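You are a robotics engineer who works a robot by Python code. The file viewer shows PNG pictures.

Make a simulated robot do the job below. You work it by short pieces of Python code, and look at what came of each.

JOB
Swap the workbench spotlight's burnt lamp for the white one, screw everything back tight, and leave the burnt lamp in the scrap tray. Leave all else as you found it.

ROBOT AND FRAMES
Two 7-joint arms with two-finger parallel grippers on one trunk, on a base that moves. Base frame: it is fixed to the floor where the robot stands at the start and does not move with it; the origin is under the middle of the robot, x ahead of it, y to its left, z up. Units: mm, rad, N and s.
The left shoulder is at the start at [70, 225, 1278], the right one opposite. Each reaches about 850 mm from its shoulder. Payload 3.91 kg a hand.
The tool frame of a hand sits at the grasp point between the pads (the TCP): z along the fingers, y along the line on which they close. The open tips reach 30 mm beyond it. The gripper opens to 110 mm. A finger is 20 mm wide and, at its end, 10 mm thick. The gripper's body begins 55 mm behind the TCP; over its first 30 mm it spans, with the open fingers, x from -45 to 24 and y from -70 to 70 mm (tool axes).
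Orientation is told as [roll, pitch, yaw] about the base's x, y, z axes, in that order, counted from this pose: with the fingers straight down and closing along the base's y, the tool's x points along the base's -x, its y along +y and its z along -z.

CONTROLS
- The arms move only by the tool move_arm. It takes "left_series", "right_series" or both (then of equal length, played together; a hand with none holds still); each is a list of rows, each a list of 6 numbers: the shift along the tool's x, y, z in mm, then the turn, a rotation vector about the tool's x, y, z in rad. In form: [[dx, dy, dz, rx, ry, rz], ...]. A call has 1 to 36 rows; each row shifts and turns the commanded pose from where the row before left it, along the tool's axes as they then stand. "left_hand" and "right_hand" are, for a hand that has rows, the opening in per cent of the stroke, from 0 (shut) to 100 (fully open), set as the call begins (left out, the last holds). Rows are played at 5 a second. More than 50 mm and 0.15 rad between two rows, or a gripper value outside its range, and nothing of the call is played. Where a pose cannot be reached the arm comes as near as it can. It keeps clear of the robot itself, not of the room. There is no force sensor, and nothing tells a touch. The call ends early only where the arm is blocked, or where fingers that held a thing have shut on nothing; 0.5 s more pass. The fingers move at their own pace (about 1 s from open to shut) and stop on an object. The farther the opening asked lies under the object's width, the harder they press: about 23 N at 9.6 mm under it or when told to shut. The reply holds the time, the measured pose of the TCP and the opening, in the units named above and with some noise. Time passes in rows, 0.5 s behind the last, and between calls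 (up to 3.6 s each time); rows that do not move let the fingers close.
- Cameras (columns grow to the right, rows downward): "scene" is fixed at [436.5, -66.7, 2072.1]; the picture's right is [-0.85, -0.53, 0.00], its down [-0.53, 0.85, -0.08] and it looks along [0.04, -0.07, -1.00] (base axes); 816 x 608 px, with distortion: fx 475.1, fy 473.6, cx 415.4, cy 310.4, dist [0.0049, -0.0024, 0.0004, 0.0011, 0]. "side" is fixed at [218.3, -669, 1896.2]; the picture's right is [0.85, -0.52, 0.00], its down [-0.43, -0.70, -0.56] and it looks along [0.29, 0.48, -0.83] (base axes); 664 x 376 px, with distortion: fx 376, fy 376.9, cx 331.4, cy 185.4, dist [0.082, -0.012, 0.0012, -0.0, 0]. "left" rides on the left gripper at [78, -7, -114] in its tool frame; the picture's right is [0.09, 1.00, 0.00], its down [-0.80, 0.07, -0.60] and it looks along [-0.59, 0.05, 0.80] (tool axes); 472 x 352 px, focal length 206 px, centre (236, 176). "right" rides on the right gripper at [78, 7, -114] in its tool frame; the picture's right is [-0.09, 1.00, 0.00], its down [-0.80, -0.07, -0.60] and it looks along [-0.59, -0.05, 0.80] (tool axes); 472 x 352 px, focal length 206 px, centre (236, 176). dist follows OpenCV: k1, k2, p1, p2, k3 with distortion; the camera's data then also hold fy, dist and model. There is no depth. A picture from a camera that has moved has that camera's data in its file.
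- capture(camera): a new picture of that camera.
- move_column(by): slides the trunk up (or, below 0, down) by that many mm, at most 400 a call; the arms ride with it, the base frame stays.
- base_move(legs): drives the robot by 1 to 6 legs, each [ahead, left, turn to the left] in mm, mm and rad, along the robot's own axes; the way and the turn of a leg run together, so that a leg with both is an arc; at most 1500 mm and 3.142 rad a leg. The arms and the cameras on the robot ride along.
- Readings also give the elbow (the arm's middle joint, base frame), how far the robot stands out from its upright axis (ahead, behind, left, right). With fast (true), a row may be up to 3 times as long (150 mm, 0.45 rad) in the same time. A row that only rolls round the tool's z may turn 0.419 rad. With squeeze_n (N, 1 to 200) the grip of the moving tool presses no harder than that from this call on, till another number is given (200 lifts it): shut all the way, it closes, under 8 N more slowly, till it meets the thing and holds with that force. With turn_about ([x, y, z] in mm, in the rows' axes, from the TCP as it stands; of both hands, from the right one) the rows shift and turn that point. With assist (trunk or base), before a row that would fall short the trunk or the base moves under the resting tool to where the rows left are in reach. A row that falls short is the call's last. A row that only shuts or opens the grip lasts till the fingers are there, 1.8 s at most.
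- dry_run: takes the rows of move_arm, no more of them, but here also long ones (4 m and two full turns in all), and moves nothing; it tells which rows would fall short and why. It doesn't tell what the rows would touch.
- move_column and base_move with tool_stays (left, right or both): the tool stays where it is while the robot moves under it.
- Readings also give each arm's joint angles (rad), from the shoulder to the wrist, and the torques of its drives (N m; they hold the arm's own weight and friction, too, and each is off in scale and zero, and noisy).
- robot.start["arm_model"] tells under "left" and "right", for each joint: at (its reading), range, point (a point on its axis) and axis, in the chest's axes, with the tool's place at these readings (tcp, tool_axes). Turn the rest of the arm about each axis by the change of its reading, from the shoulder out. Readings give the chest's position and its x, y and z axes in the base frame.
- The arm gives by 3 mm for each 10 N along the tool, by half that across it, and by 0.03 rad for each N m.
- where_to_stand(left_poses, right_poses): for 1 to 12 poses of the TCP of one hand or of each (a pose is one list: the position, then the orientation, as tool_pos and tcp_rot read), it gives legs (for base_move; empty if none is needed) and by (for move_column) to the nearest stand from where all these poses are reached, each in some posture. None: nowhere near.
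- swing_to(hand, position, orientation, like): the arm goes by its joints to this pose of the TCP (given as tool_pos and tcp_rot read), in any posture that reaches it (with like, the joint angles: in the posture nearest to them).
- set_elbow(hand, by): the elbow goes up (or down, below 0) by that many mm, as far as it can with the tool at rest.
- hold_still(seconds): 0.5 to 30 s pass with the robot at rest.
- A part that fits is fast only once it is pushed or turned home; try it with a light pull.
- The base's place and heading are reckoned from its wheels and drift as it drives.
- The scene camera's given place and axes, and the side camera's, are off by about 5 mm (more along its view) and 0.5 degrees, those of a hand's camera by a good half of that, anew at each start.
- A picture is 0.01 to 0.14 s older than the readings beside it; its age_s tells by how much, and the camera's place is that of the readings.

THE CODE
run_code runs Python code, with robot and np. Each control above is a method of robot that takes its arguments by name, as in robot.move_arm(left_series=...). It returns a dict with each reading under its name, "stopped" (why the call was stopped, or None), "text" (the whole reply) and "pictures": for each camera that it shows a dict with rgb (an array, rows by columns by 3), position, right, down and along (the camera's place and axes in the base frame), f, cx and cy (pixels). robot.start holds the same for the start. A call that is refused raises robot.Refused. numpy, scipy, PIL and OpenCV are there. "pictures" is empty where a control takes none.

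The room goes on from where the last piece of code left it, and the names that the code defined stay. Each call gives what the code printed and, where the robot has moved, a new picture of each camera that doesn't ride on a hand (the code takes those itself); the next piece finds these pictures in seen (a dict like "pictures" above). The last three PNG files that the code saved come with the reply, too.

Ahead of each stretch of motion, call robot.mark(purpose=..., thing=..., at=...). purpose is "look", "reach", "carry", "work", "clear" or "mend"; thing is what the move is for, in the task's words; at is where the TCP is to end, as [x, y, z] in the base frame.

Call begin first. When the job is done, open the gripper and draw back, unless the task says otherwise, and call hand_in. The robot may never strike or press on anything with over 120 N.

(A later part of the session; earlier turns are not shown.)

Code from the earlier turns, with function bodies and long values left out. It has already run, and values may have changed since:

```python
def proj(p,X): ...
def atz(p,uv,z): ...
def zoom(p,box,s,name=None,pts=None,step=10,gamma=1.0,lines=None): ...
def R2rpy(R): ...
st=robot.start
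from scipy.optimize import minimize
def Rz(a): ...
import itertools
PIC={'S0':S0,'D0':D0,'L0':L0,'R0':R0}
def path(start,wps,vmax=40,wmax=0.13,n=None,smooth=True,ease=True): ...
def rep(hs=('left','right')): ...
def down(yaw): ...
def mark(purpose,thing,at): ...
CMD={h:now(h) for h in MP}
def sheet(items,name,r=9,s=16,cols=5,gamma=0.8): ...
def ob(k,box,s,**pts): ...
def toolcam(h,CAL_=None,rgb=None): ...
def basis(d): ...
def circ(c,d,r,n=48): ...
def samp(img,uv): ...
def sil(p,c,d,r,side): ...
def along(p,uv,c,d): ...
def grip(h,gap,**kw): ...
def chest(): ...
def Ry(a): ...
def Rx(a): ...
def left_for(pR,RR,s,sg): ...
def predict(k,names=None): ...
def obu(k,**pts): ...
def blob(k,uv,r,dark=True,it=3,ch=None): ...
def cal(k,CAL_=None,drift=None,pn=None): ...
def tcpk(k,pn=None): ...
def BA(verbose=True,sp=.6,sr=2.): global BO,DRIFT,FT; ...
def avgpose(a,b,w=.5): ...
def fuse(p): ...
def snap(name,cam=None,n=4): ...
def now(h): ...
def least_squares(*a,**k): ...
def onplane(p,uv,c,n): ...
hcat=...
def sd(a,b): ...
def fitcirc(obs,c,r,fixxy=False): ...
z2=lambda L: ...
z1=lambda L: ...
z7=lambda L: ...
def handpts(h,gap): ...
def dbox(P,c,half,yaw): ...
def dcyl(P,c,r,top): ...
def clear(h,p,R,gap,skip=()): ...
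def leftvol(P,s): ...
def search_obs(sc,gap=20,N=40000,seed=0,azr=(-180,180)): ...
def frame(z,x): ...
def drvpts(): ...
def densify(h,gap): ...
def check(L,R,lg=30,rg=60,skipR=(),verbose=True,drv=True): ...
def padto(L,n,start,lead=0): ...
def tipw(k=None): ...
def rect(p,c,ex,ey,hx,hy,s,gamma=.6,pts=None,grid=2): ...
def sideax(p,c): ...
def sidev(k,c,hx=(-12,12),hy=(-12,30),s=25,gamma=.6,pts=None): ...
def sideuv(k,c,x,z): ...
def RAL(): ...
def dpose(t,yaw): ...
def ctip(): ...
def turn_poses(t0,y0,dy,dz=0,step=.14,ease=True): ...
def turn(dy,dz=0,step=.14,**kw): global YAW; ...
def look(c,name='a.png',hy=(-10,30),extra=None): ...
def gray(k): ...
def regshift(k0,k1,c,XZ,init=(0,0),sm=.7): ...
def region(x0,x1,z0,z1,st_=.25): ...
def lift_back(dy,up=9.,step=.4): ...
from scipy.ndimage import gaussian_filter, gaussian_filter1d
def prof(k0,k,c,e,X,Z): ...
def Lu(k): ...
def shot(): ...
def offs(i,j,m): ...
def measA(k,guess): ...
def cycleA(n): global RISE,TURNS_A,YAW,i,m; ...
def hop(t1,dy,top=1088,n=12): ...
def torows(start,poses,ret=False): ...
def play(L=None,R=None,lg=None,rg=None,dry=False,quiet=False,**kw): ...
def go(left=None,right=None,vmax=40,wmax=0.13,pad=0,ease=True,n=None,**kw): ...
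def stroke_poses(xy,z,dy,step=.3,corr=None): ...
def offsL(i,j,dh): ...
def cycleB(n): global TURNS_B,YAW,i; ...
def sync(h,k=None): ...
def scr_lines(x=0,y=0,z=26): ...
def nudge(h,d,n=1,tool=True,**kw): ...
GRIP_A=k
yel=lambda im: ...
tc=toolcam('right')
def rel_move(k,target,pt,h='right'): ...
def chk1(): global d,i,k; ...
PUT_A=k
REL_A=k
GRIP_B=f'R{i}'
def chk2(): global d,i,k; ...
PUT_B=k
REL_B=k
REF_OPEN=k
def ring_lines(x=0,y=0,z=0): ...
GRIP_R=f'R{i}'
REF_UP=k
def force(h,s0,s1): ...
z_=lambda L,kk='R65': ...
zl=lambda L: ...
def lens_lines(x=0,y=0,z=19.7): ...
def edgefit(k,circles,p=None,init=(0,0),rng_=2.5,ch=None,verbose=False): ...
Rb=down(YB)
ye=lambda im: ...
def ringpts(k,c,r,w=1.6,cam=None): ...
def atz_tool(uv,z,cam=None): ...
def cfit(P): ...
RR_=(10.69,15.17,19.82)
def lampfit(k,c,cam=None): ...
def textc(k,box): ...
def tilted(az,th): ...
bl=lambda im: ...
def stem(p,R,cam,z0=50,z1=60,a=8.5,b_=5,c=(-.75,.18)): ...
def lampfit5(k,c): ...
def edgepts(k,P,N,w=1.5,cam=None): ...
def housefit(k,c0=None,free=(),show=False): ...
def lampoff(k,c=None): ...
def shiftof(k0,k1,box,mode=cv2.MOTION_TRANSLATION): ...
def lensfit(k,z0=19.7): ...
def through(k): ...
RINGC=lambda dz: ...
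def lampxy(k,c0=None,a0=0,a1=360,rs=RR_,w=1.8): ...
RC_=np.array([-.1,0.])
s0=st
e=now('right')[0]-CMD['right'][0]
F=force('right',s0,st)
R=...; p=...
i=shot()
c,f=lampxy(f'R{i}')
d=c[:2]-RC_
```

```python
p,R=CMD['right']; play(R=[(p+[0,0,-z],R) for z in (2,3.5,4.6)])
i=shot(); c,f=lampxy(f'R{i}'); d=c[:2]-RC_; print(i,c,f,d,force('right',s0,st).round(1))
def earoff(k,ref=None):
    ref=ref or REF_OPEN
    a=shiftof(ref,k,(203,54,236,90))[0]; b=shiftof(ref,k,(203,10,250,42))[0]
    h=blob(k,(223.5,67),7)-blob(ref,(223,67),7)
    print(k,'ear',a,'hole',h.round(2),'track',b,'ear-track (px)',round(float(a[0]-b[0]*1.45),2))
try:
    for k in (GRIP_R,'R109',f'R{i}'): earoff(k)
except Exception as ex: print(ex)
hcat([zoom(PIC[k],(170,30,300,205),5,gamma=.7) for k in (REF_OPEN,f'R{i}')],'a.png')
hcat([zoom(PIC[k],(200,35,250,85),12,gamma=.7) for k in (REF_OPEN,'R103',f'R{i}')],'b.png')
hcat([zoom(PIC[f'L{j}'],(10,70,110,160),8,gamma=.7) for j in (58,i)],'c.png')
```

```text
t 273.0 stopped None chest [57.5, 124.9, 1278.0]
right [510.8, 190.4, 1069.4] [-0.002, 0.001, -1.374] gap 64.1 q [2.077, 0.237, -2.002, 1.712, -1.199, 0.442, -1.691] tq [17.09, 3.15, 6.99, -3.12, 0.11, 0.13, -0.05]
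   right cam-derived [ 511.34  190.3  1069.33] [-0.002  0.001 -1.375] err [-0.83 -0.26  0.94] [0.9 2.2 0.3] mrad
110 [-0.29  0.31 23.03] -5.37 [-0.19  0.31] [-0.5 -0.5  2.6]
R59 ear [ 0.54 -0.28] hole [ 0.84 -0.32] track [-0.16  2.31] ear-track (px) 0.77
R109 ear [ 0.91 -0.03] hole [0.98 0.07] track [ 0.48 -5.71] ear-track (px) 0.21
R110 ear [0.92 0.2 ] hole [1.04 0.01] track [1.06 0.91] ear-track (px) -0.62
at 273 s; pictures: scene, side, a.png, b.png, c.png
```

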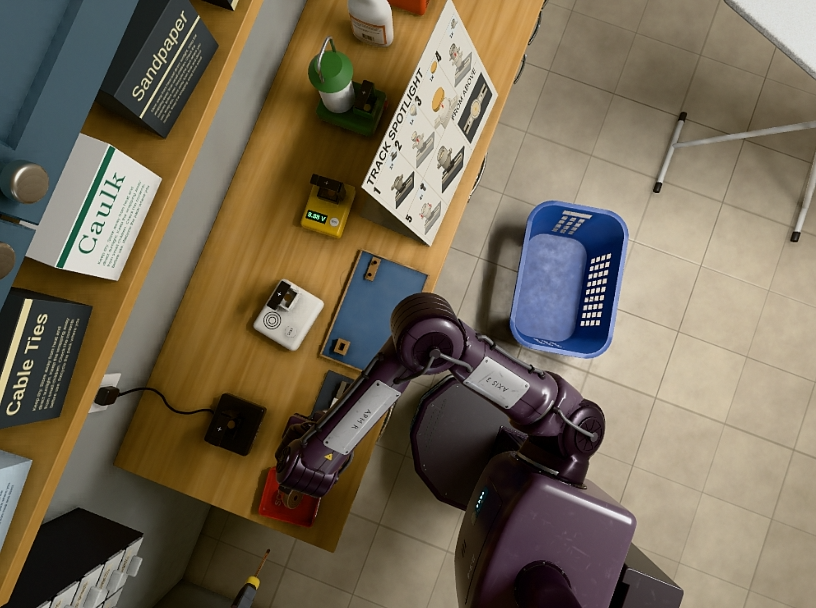

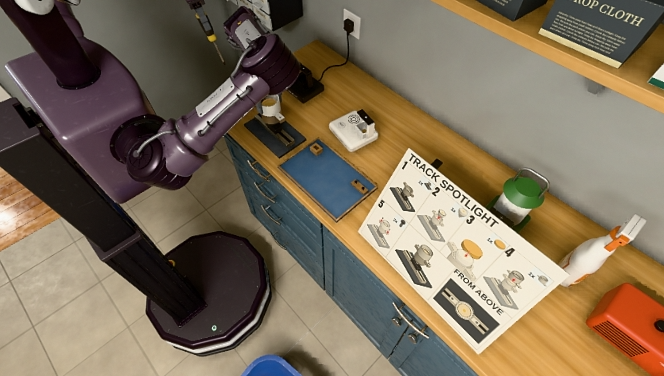

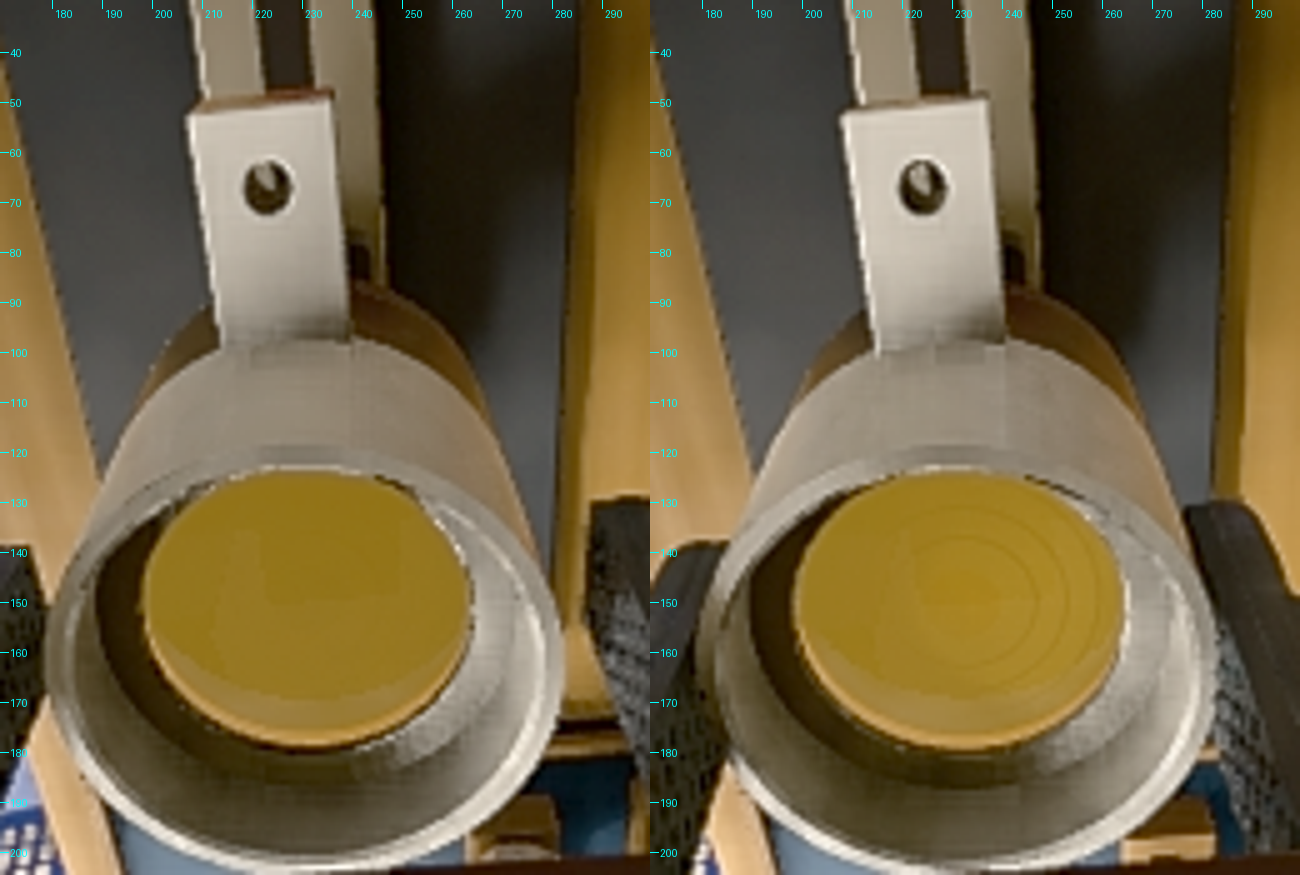

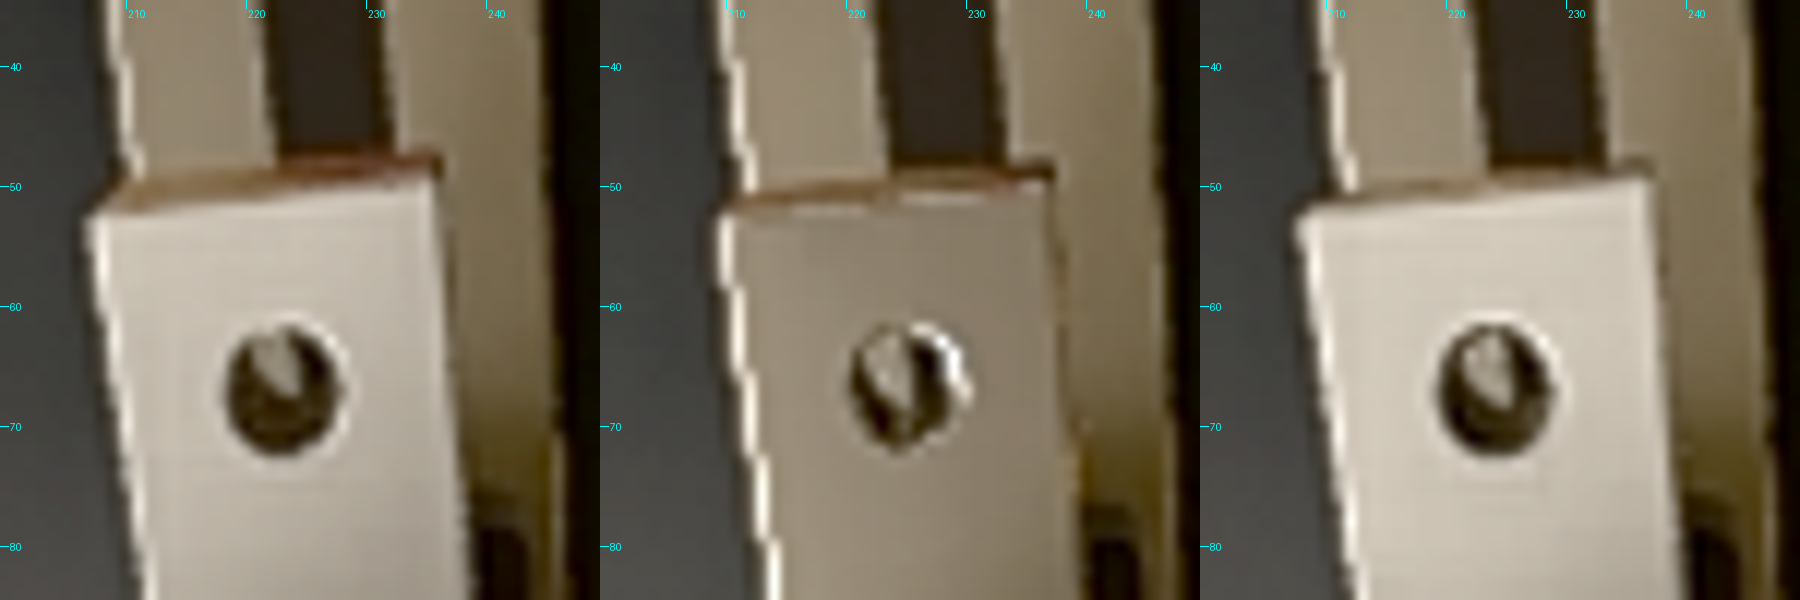

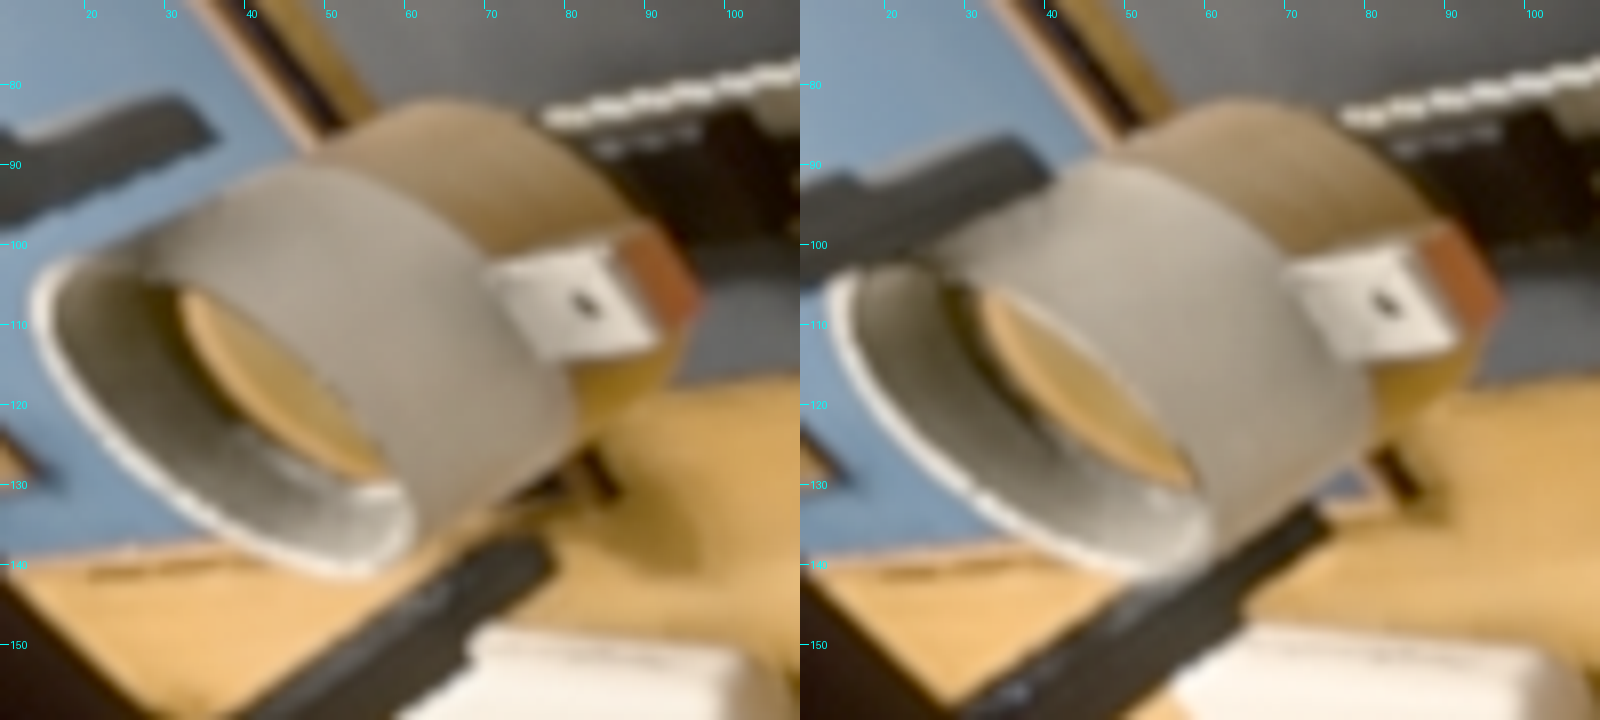

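```python
mark('work','retaining ring',(511.5,190.2,1069.3))
p,R=CMD['right']; play(R=[(p+[0,0,-z],R) for z in (1.5,3,3,1.5,0.2)])
i=shot(); c,f=lampxy(f'R{i}'); d=c[:2]-RC_; print(i,c,f,d,force('right',s0,st).round(1))
if np.linalg.norm(d)<.65:
    mark('clear','retaining ring',(512,190,1115))
    grip('right',76)
    i=shot(); RING_ON=f'R{i}'; c,f=lampxy(f'R{i}'); dz=tcpk(f'R{i}')[0][2]-1069.3
    print(i,c,f,edgefit(f'R{i}',[([0,0,dz],33,0,360)]).round(2),edgefit(f'R{i}',[([51.7,0,38+dz],3,0,360)]).round(2))
try: earoff(f'R{i}')
except Exception as ex: print(ex)
hcat([zoom(PIC[k],(200,35,250,85),12,gamma=.7) for k in (REF_OPEN,f'R{i-1}',f'R{i}')],'b.png')
for k in ('R39','R40',GRIP_A,'R42',PUT_A,REL_A,GRIP_B,'R50',PUT_B,REL_B): print(k,tcpk(k)[0].round(2),R2rpy(tcpk(k)[1]).round(4),PIC[k]['st']['right_finger_gap'],PIC[k]['st']['right_joint angles'])
hcat([zoom(PIC[k],(205,110,260,180),8,gamma=.7) for k in (PUT_A,REL_A,PUT_B,REL_B)],'a.png')
hcat([zoom(PIC[k],(205,110,260,180),8,gamma=.7) for k in (GRIP_A,'R42',GRIP_B,'R50')],'c.png')
```

```text
t 274.5 stopped None chest [57.7, 124.8, 1278.0]
right [511.3, 190.4, 1069.1] [-0.004, 0.001, -1.374] gap 64.1 q [2.075, 0.237, -2.004, 1.709, -1.199, 0.442, -1.693] tq [17.81, 2.2, 7.96, -3.23, 0.08, 0.1, 0.01]
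   right cam-derived [ 511.53  190.15 1068.44] [-0.004  0.001 -1.375] err [-0.64 -0.41  0.25] [1.1 4.  0.2] mrad
111 [ 0.27 -0.25 22.14] -5.65 [ 0.37 -0.25] [-0.3 -0.7  0.6]
t 275.2 stopped None chest [57.5, 124.9, 1278.0]
right [511.3, 190.6, 1070.2] [0.002, 0.001, -1.372] gap 76.2 q [2.077, 0.239, -2.0, 1.716, -1.199, 0.436, -1.688] tq [17.34, 1.84, 7.36, -3.21, 0.08, 0.31, -0.02]
   right cam-derived [ 510.73  190.41 1069.54] [ 0.002  0.001 -1.373] err [-1.45 -0.15  1.35] [ 1.3 -1.2  2.2] mrad
112 [-0.08  0.96 23.24] -6.45 [-0.31  0.24] [ 0.04 -0.17]
R112 ear [ 1.11 -0.04] hole [ 1.13 -0.01] track [ 1.16 -1.04] ear-track (px) -0.57
R39 [ 523.12  136.34 1081.26] [0.    0.002 1.762] 22.0 [2.108, 0.4, -2.011, 1.799, -1.25, 0.428, 1.365]
R40 [ 522.83  140.27 1063.47] [ 0.005 -0.002  1.772] 17.2 [2.07, 0.393, -2.019, 1.794, -1.225, 0.396, 1.363]
R41 [ 521.26  139.54 1064.52] [ 0.001 -0.005  1.771] 8.2 [2.072, 0.394, -2.018, 1.799, -1.225, 0.391, 1.368]
R42 [ 522.17  139.94 1084.27] [ 0.001 -0.005  1.771] 8.2 [2.105, 0.401, -1.995, 1.798, -1.258, 0.429, 1.356]
R47 [ 629.61 -140.82  965.09] [-0.005  0.002  2.736] 8.2 [1.902, 0.951, -2.224, 1.513, -1.196, 0.211, -0.429]
R48 [ 629.31 -141.94  963.62] [-0.003  0.002  2.736] 20.0 [1.901, 0.951, -2.224, 1.513, -1.194, 0.209, -0.428]
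R51 [ 501.69  242.58 1064.39] [-0.005  0.001 -1.379] 8.2 [2.087, 0.063, -2.03, 1.599, -1.131, 0.506, -1.607]
R50 [ 501.74  242.82 1063.86] [-0.001 -0.006 -1.379] 17.2 [2.089, 0.058, -2.032, 1.595, -1.134, 0.504, -1.607]
R55 [ 634.95 -173.31  965.17] [-0.003 -0.003 -1.377] 8.2 [1.932, 0.969, -2.281, 1.456, -1.189, 0.244, -2.676]
R56 [ 635.29 -172.06  964.37] [ 0.004 -0.    -1.377] 20.3 [1.932, 0.976, -2.279, 1.464, -1.18, 0.237, -2.674]
at 275 s; pictures: scene, side, b.png, a.png, c.png
```

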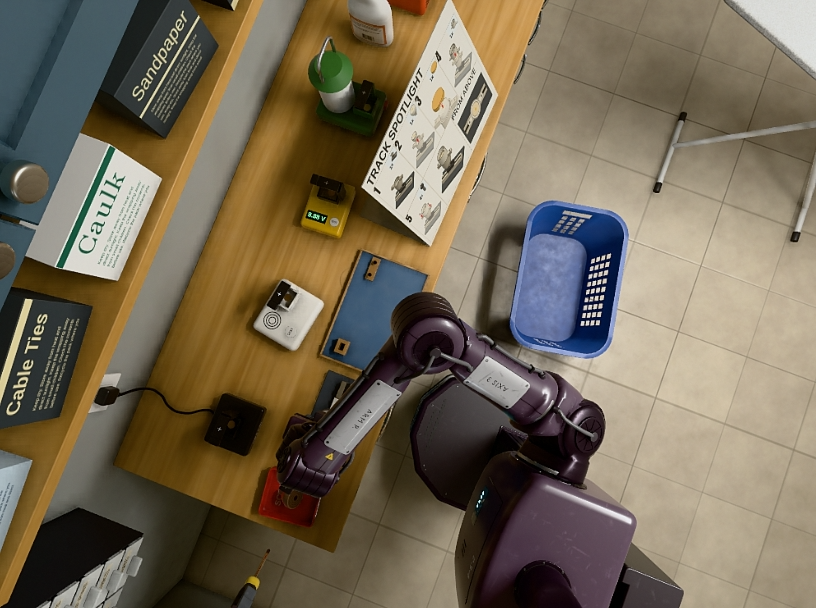

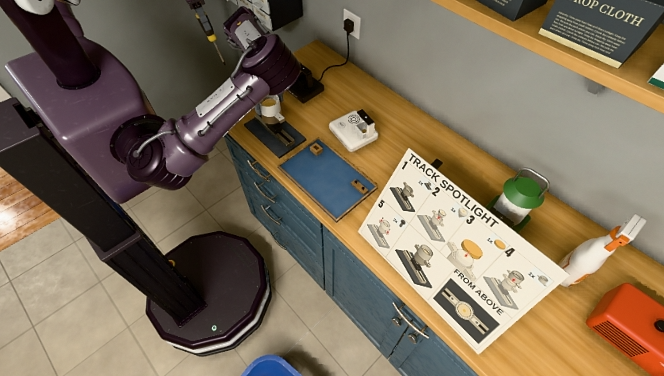

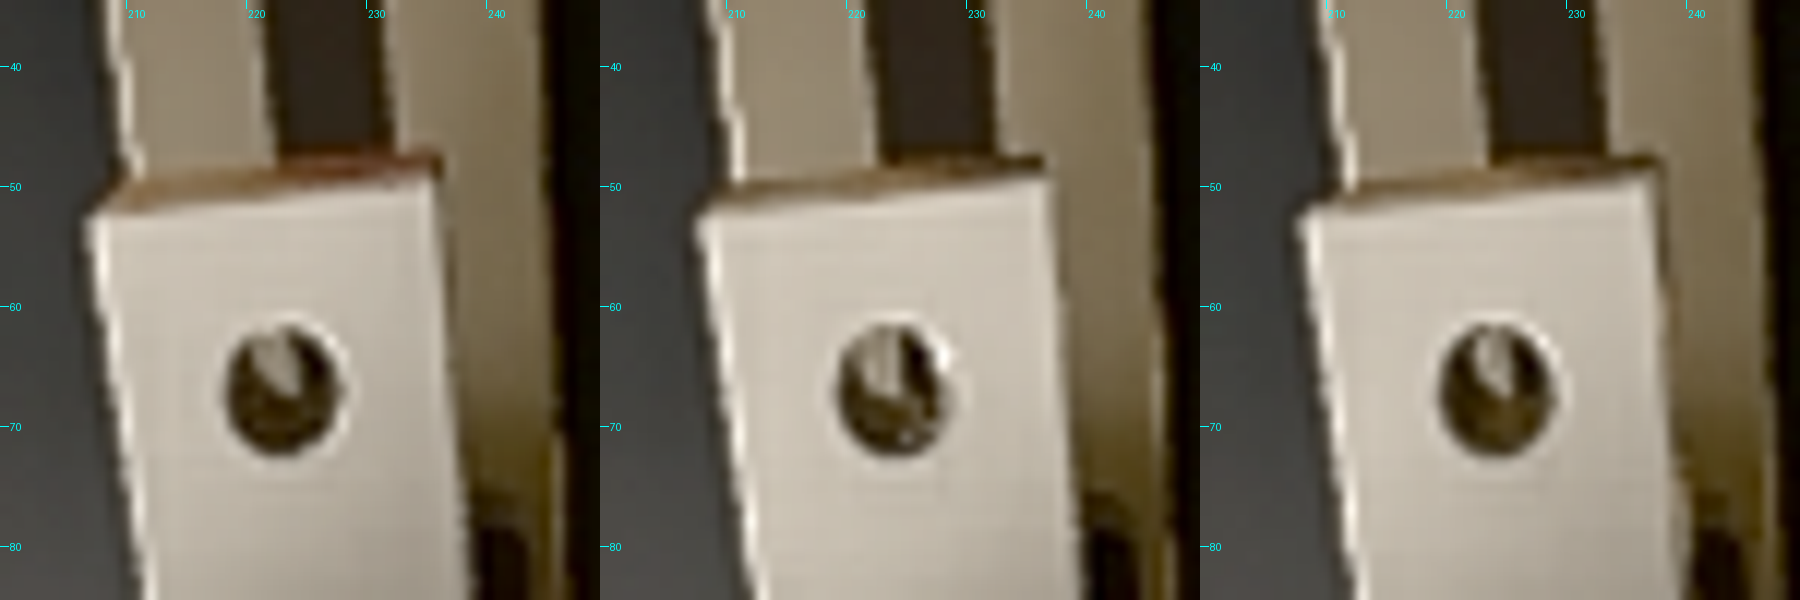

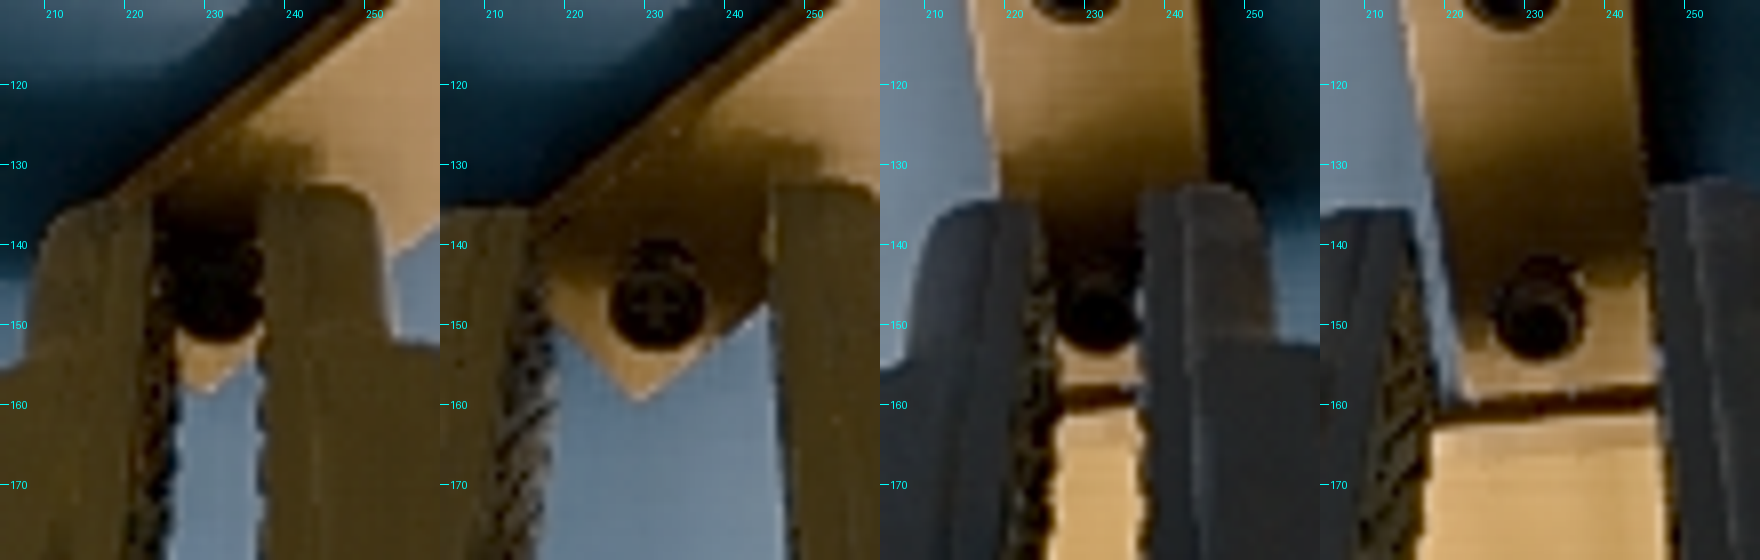

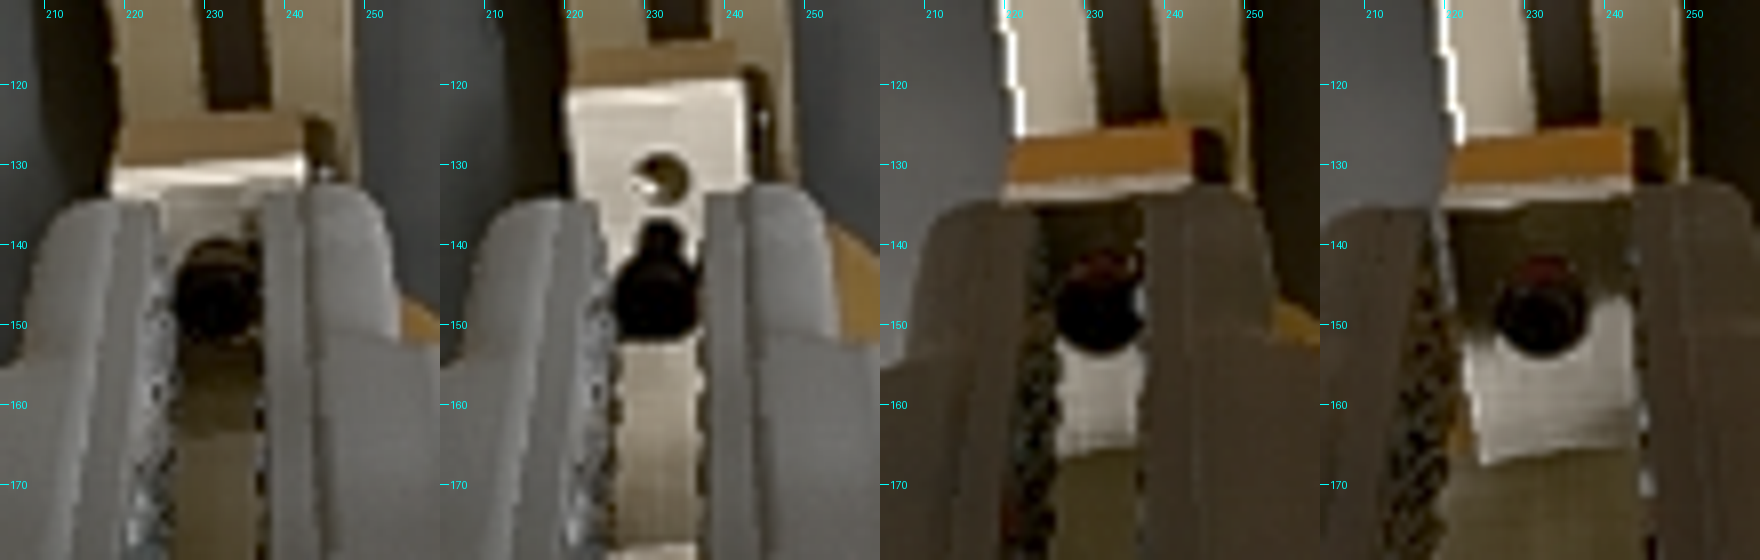

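```python
p0=CMD['right'][0]
play(R=[(p0+d,Rb) for d in ([0,0,10],[0,0,27],[1,-3,42],[8,-22,46])],quiet=True)
mark('reach','screw',(635.2,-172.7,965))
wps=[(np.array([560,50,1100.]),Rb),(np.array([635.4,-172.8,1010.]),Rb),(np.array([635.4,-172.8,974.]),Rb)]
P_=path(CMD['right'],wps,vmax=30); print([(p.round().tolist(),round(clear('right',p,R,18)[0])) for p,R in P_])
play(R=P_,rg=18)
i=shot();snap(f'S{i}',n=8);snap(f'D{i}');print(i)
def headxy(k,ztop,c0=(0,0),show=False):
    """screw head centre in the tool frame; ztop = world z of the head's middle"""
    p,R=tcpk(k); z=p[2]-ztop; uv=proj(tc,np.array([c0[0],c0[1],z]))[0]; u=blob(k,uv,8.5,ch=lambda im:np.log(im.mean(2)+8)); return atz_tool(u,z).round(2),u.round(2)
print(headxy(REL_B,938.5),headxy(f'R{i}',938.5))
c=headxy(f'R{i}',938.5)[0]
hcat([zoom(PIC[REL_B],(205,115,260,175),12,gamma=.6),zoom(PIC[f'R{i}'],(205,115,260,175),12,gamma=.6,lines=scr_lines(*c))],'a.png')
hcat([zoom(PIC[k],(300,388,355,462),12,gamma=.7) for k in ('S105',f'S{i}')],'b.png')
```

```text
[([523.0, 159.0, 1113.0], 12), ([530.0, 138.0, 1111.0], 14), ([540.0, 111.0, 1107.0], 39), ([549.0, 83.0, 1104.0], 55), ([558.0, 56.0, 1100.0], 76), ([567.0, 30.0, 1092.0], 85), ([576.0, 4.0, 1081.0], 74), ([584.0, -22.0, 1071.0], 68), ([593.0, -47.0, 1061.0], 73), ([602.0, -73.0, 1050.0], 88), ([610.0, -99.0, 1040.0], 83), ([619.0, -125.0, 1029.0], 72), ([628.0, -151.0, 1019.0], 62), ([634.0, -169.0, 1004.0], 47), ([635.0, -173.0, 984.0], 27), ([635.0, -173.0, 974.0], 17)]
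t 280.9 stopped None chest [57.0, 122.7, 1277.5]
right [635.7, -171.5, 973.9] [0.005, 0.006, -1.37] gap 17.6 q [1.965, 0.967, -2.306, 1.464, -1.18, 0.26, -2.677] tq [16.46, -2.97, 7.86, -1.75, 0.01, 0.15, -0.03]
   right cam-derived [ 636.36 -171.78  973.75] [ 0.005  0.005 -1.371] err [ 0.97  0.98 -0.23] [ 6.7 -3.4  4.5] mrad
113
(array([ 1.23, -0.37, 25.87]), array([230.98, 146.76])) (array([ 1.34, -1.63, 35.25]), array([229.55, 140.83]))
at 281 s; pictures: scene, side, a.png, b.png
```

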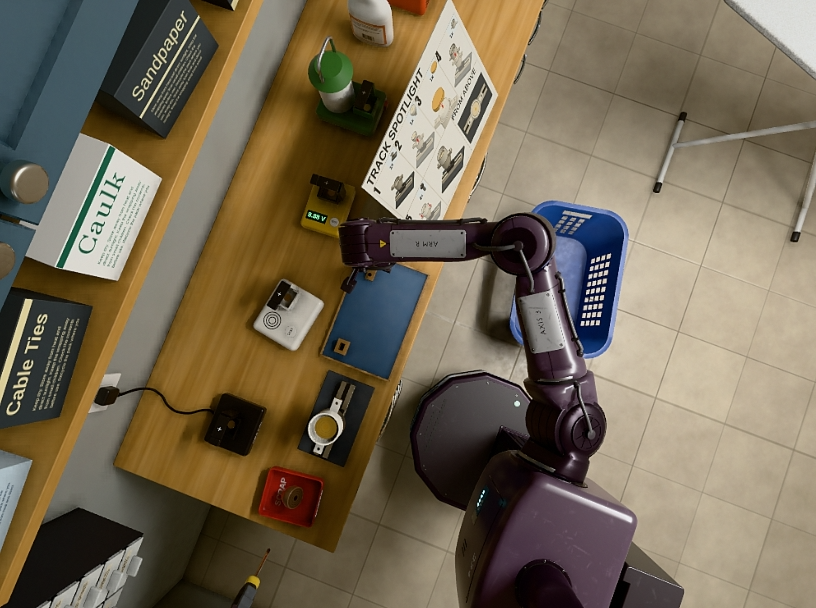

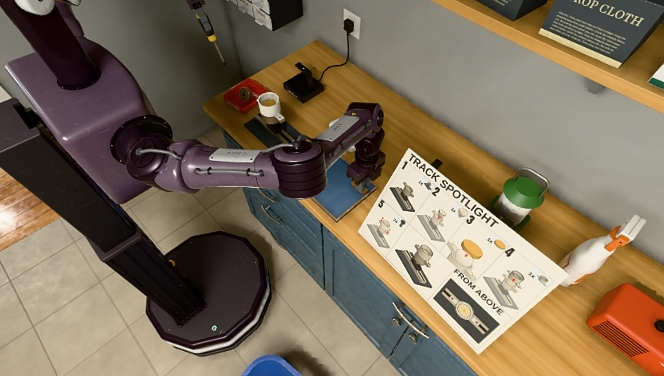

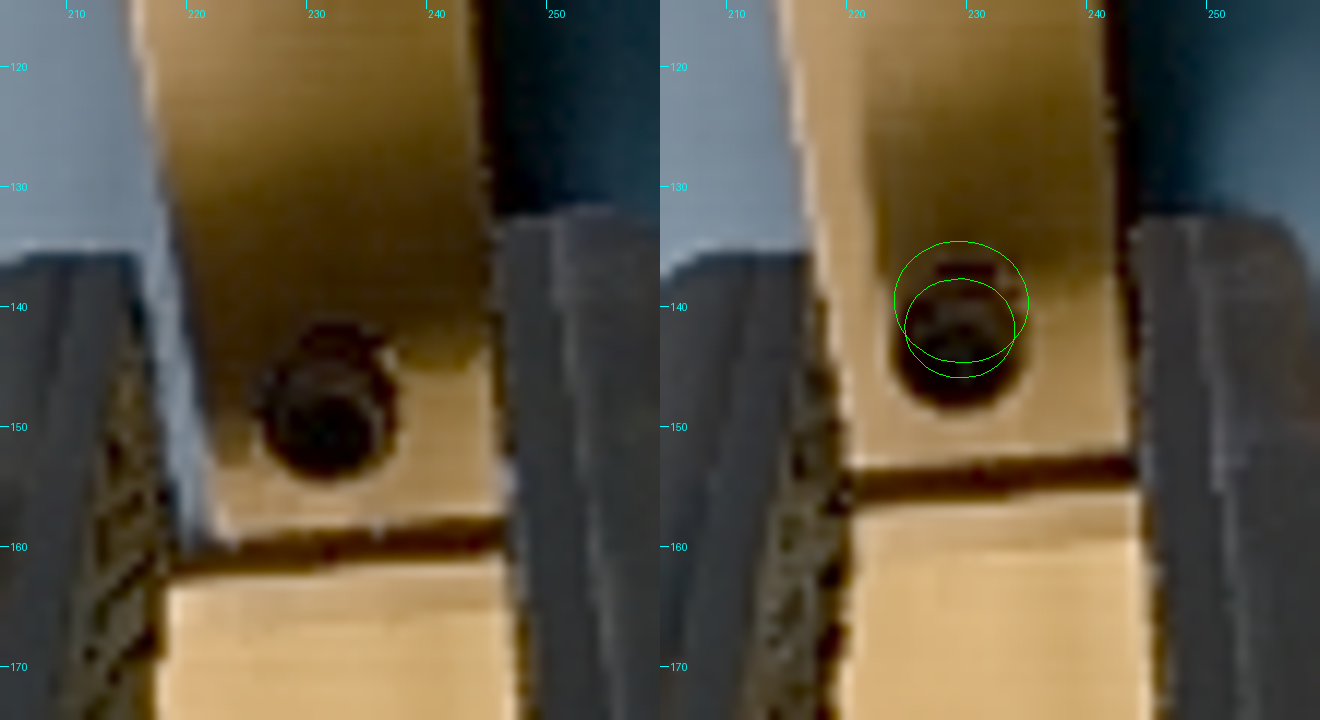

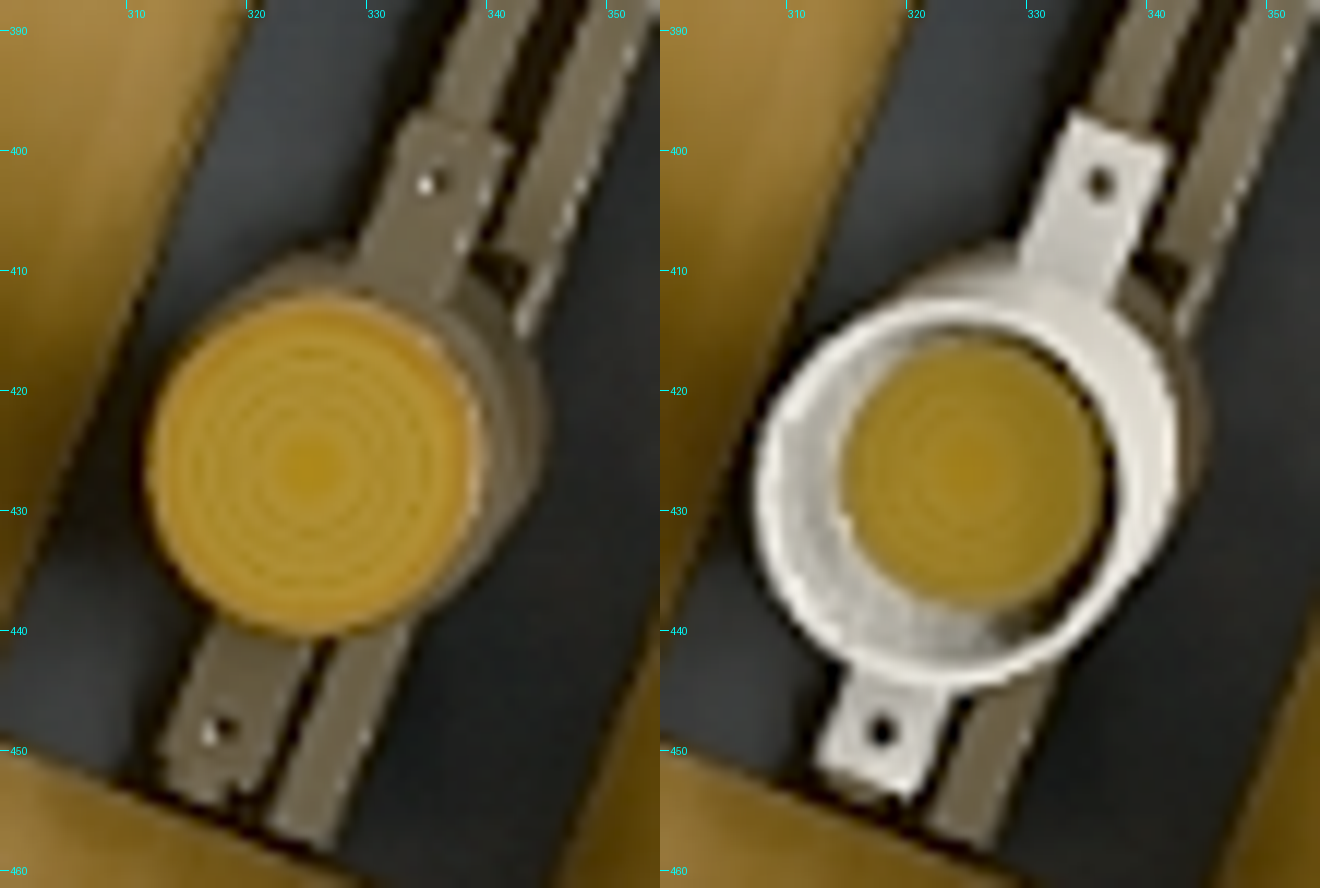

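```python
def headfit(k,z,c0=(0,0)):
    """head outline (far side and flanks) -> centre at tool height z"""
    return edgefit(k,[([0,0,z],4.35,100,261)],init=c0,rng_=2.)
print([(k,headfit(k,z).round(2)) for k,z in ((GRIP_A,26.3),('R42',26.3),(GRIP_B,26.3),(PUT_B,26.3),(REL_B,25.6))]); d=headfit('R113',35,(-.5,-1.5)); print(d)
nudge('right',(d[0]*.9,d[1]*.9,9.0),n=2)
i=shot(); z=tcpk(f'R{i}')[0][2]-938.8; d=headfit(f'R{i}',z); print(i,z,d)
if abs(d[1])<.9 and abs(d[0])<1.8 and abs(z-26)<1.2:
    grip('right',0,squeeze_n=12); i=shot(); print(i,headfit(f'R{i}',z))
hcat([zoom(PIC[k],(205,115,260,175),10,gamma=.6) for k in (PUT_B,f'R{i-1}',f'R{i}')],'a.png')
```

```text
[('R41', array([1.11, 0.05])), ('R42', array([ 0.5 , -0.19])), ('R51', array([-0.59,  0.05])), ('R55', array([-0.58, -0.1 ])), ('R56', array([-1.  ,  0.14]))]
[-0.983 -2.123]
t 281.6 stopped None chest [57.1, 122.6, 1277.5]
right [635.7, -173.7, 964.4] [0.003, 0.005, -1.37] gap 17.6 q [1.946, 0.97, -2.309, 1.461, -1.162, 0.253, -2.677] tq [16.81, -2.68, 7.54, -2.34, 0.17, 0.22, -0.05]
   right cam-derived [ 635.3  -173.23  964.08] [ 0.004  0.004 -1.371] err [ 1.6   0.78 -0.89] [ 5.5 -2.4  4.6] mrad
114 25.2841959107634 [ 0.189 -0.489]
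t 282.8 stopped None chest [57.1, 122.5, 1277.5]
right [635.6, -173.2, 964.6] [-0.001, 0.006, -1.371] gap 8.2 q [1.946, 0.967, -2.307, 1.459, -1.164, 0.255, -2.677] tq [16.7, -3.63, 7.85, -1.35, 0.11, 0.4, -0.02]
   right cam-derived [ 635.26 -173.57  964.54] [-0.001  0.005 -1.371] err [ 1.56  0.45 -0.43] [5.3 1.8 4.1] mrad
115 [ 0.083 -0.071]
at 283 s; pictures: scene, side, a.png
```

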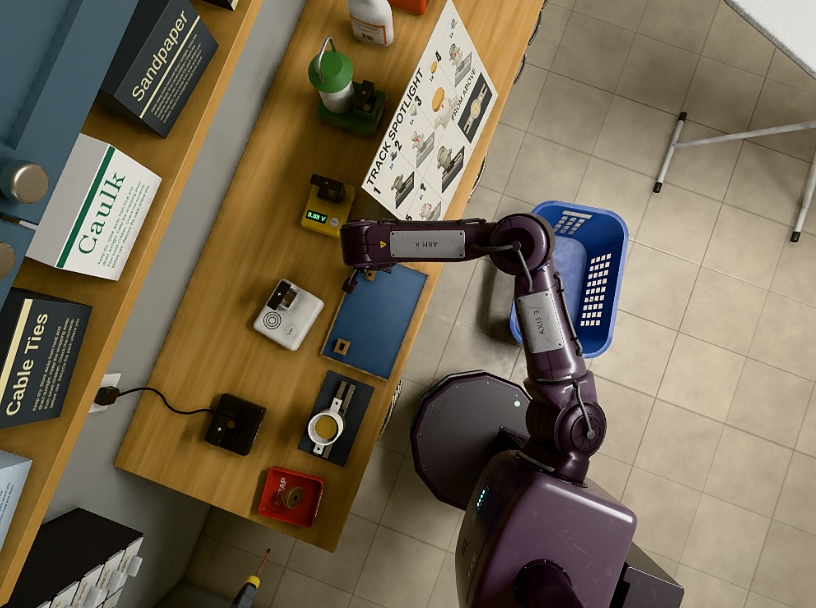

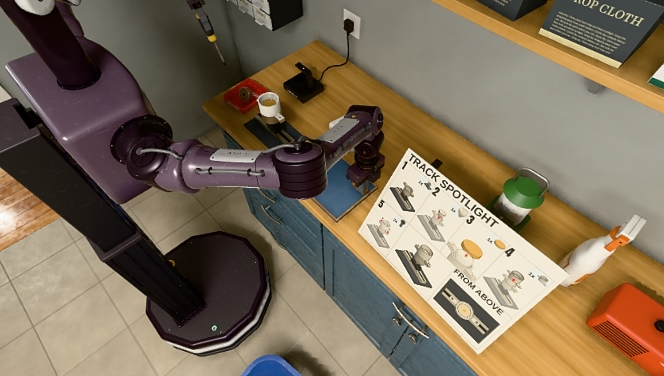

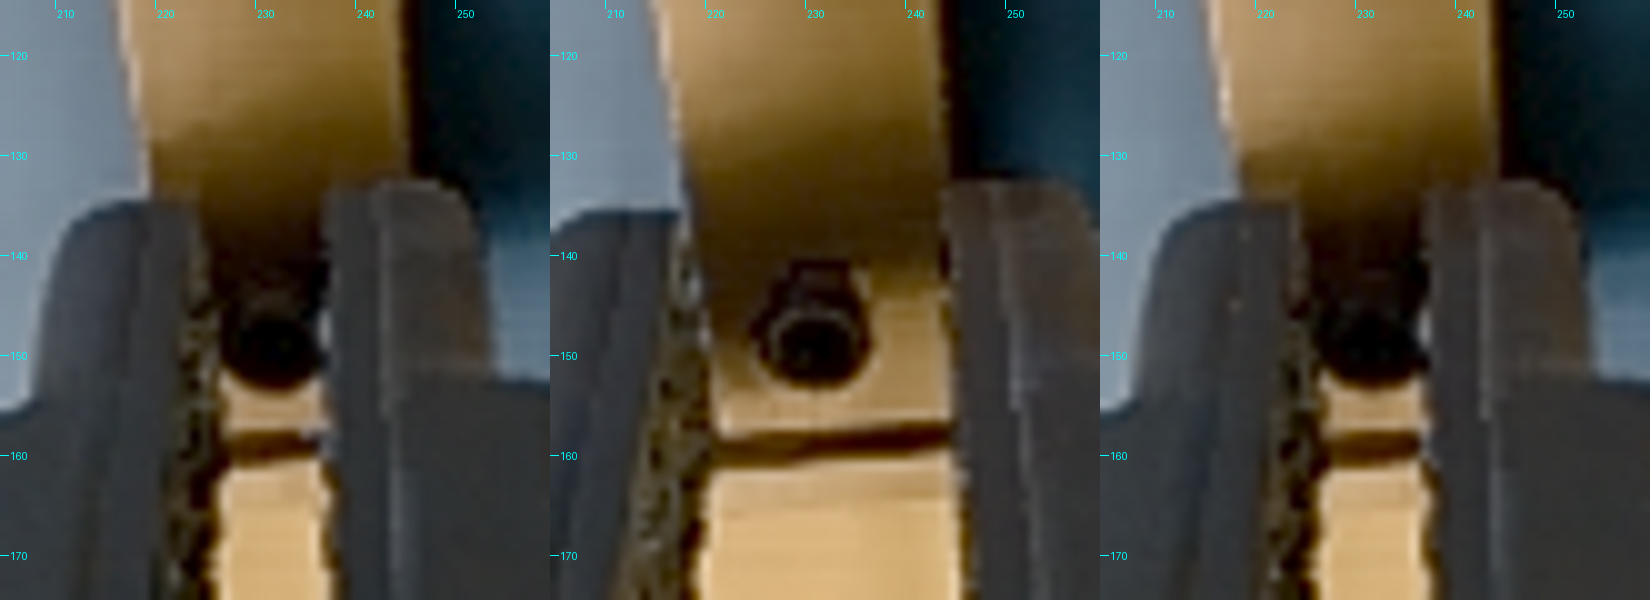

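```python
p0=CMD['right'][0]
wps=[(p0+[0,0,42],Rb),(np.array([545,110,1124.]),Rb),(np.array([502.3,242.5,1132.]),Rb),(np.array([502.3,242.0,1084.]),Rb)]
P_=[(p0+[0,0,4],Rb)]+path((p0+[0,0,4],Rb),wps,vmax=27); print([(p.round().tolist(),round(clear('right',p,R,8)[0])) for p,R in P_])
mark('carry','screw',(502,241,1064.4))
play(R=P_)
i=shot();print(i)
for k in ('R52','R49'): print(k,tcpk(k)[0])
hcat([zoom(PIC[k],(205,105,260,165),11,gamma=.6) for k in ('R42','R52',f'R{i}')],'a.png')
hcat([zoom(PIC[f'L{j}'],(45,85,110,140),12,gamma=.7) for j in (52,i)],'b.png')
```

```text
[([634.0, -174.0, 969.0], 12), ([634.0, -174.0, 978.0], 21), ([633.0, -173.0, 996.0], 39), ([629.0, -160.0, 1013.0], 56), ([622.0, -137.0, 1022.0], 65), ([615.0, -114.0, 1032.0], 75), ([608.0, -91.0, 1041.0], 84), ([601.0, -68.0, 1050.0], 84), ([594.0, -46.0, 1060.0], 71), ([586.0, -23.0, 1069.0], 67), ([579.0, 0.0, 1079.0], 72), ([572.0, 23.0, 1088.0], 81), ([565.0, 46.0, 1098.0], 86), ([558.0, 69.0, 1107.0], 70), ([551.0, 91.0, 1116.0], 60), ([543.0, 115.0, 1123.0], 42), ([536.0, 139.0, 1126.0], 27), ([528.0, 163.0, 1127.0], 26), ([520.0, 188.0, 1129.0], 28), ([512.0, 212.0, 1130.0], 29), ([505.0, 234.0, 1129.0], 28), ([502.0, 242.0, 1112.0], 15), ([502.0, 242.0, 1093.0], 10), ([502.0, 242.0, 1084.0], 10)]
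t 288.6 stopped None chest [57.0, 125.2, 1275.9]
right [500.8, 240.9, 1081.7] [0.001, 0.006, -1.371] gap 8.2 q [2.107, 0.082, -1.99, 1.599, -1.178, 0.518, -1.635] tq [17.15, 4.46, 6.44, -3.26, 0.11, 0.18, -0.06]
   right cam-derived [ 501.03  240.76 1082.69] [ 0.001  0.004 -1.371] err [-1.25 -1.26 -1.28] [4.8 0.7 4.1] mrad
116
R52 [ 501.345  241.754 1068.538]
R49 [ 504.466  238.668 1077.487]
at 289 s; pictures: scene, side, a.png, b.png
```

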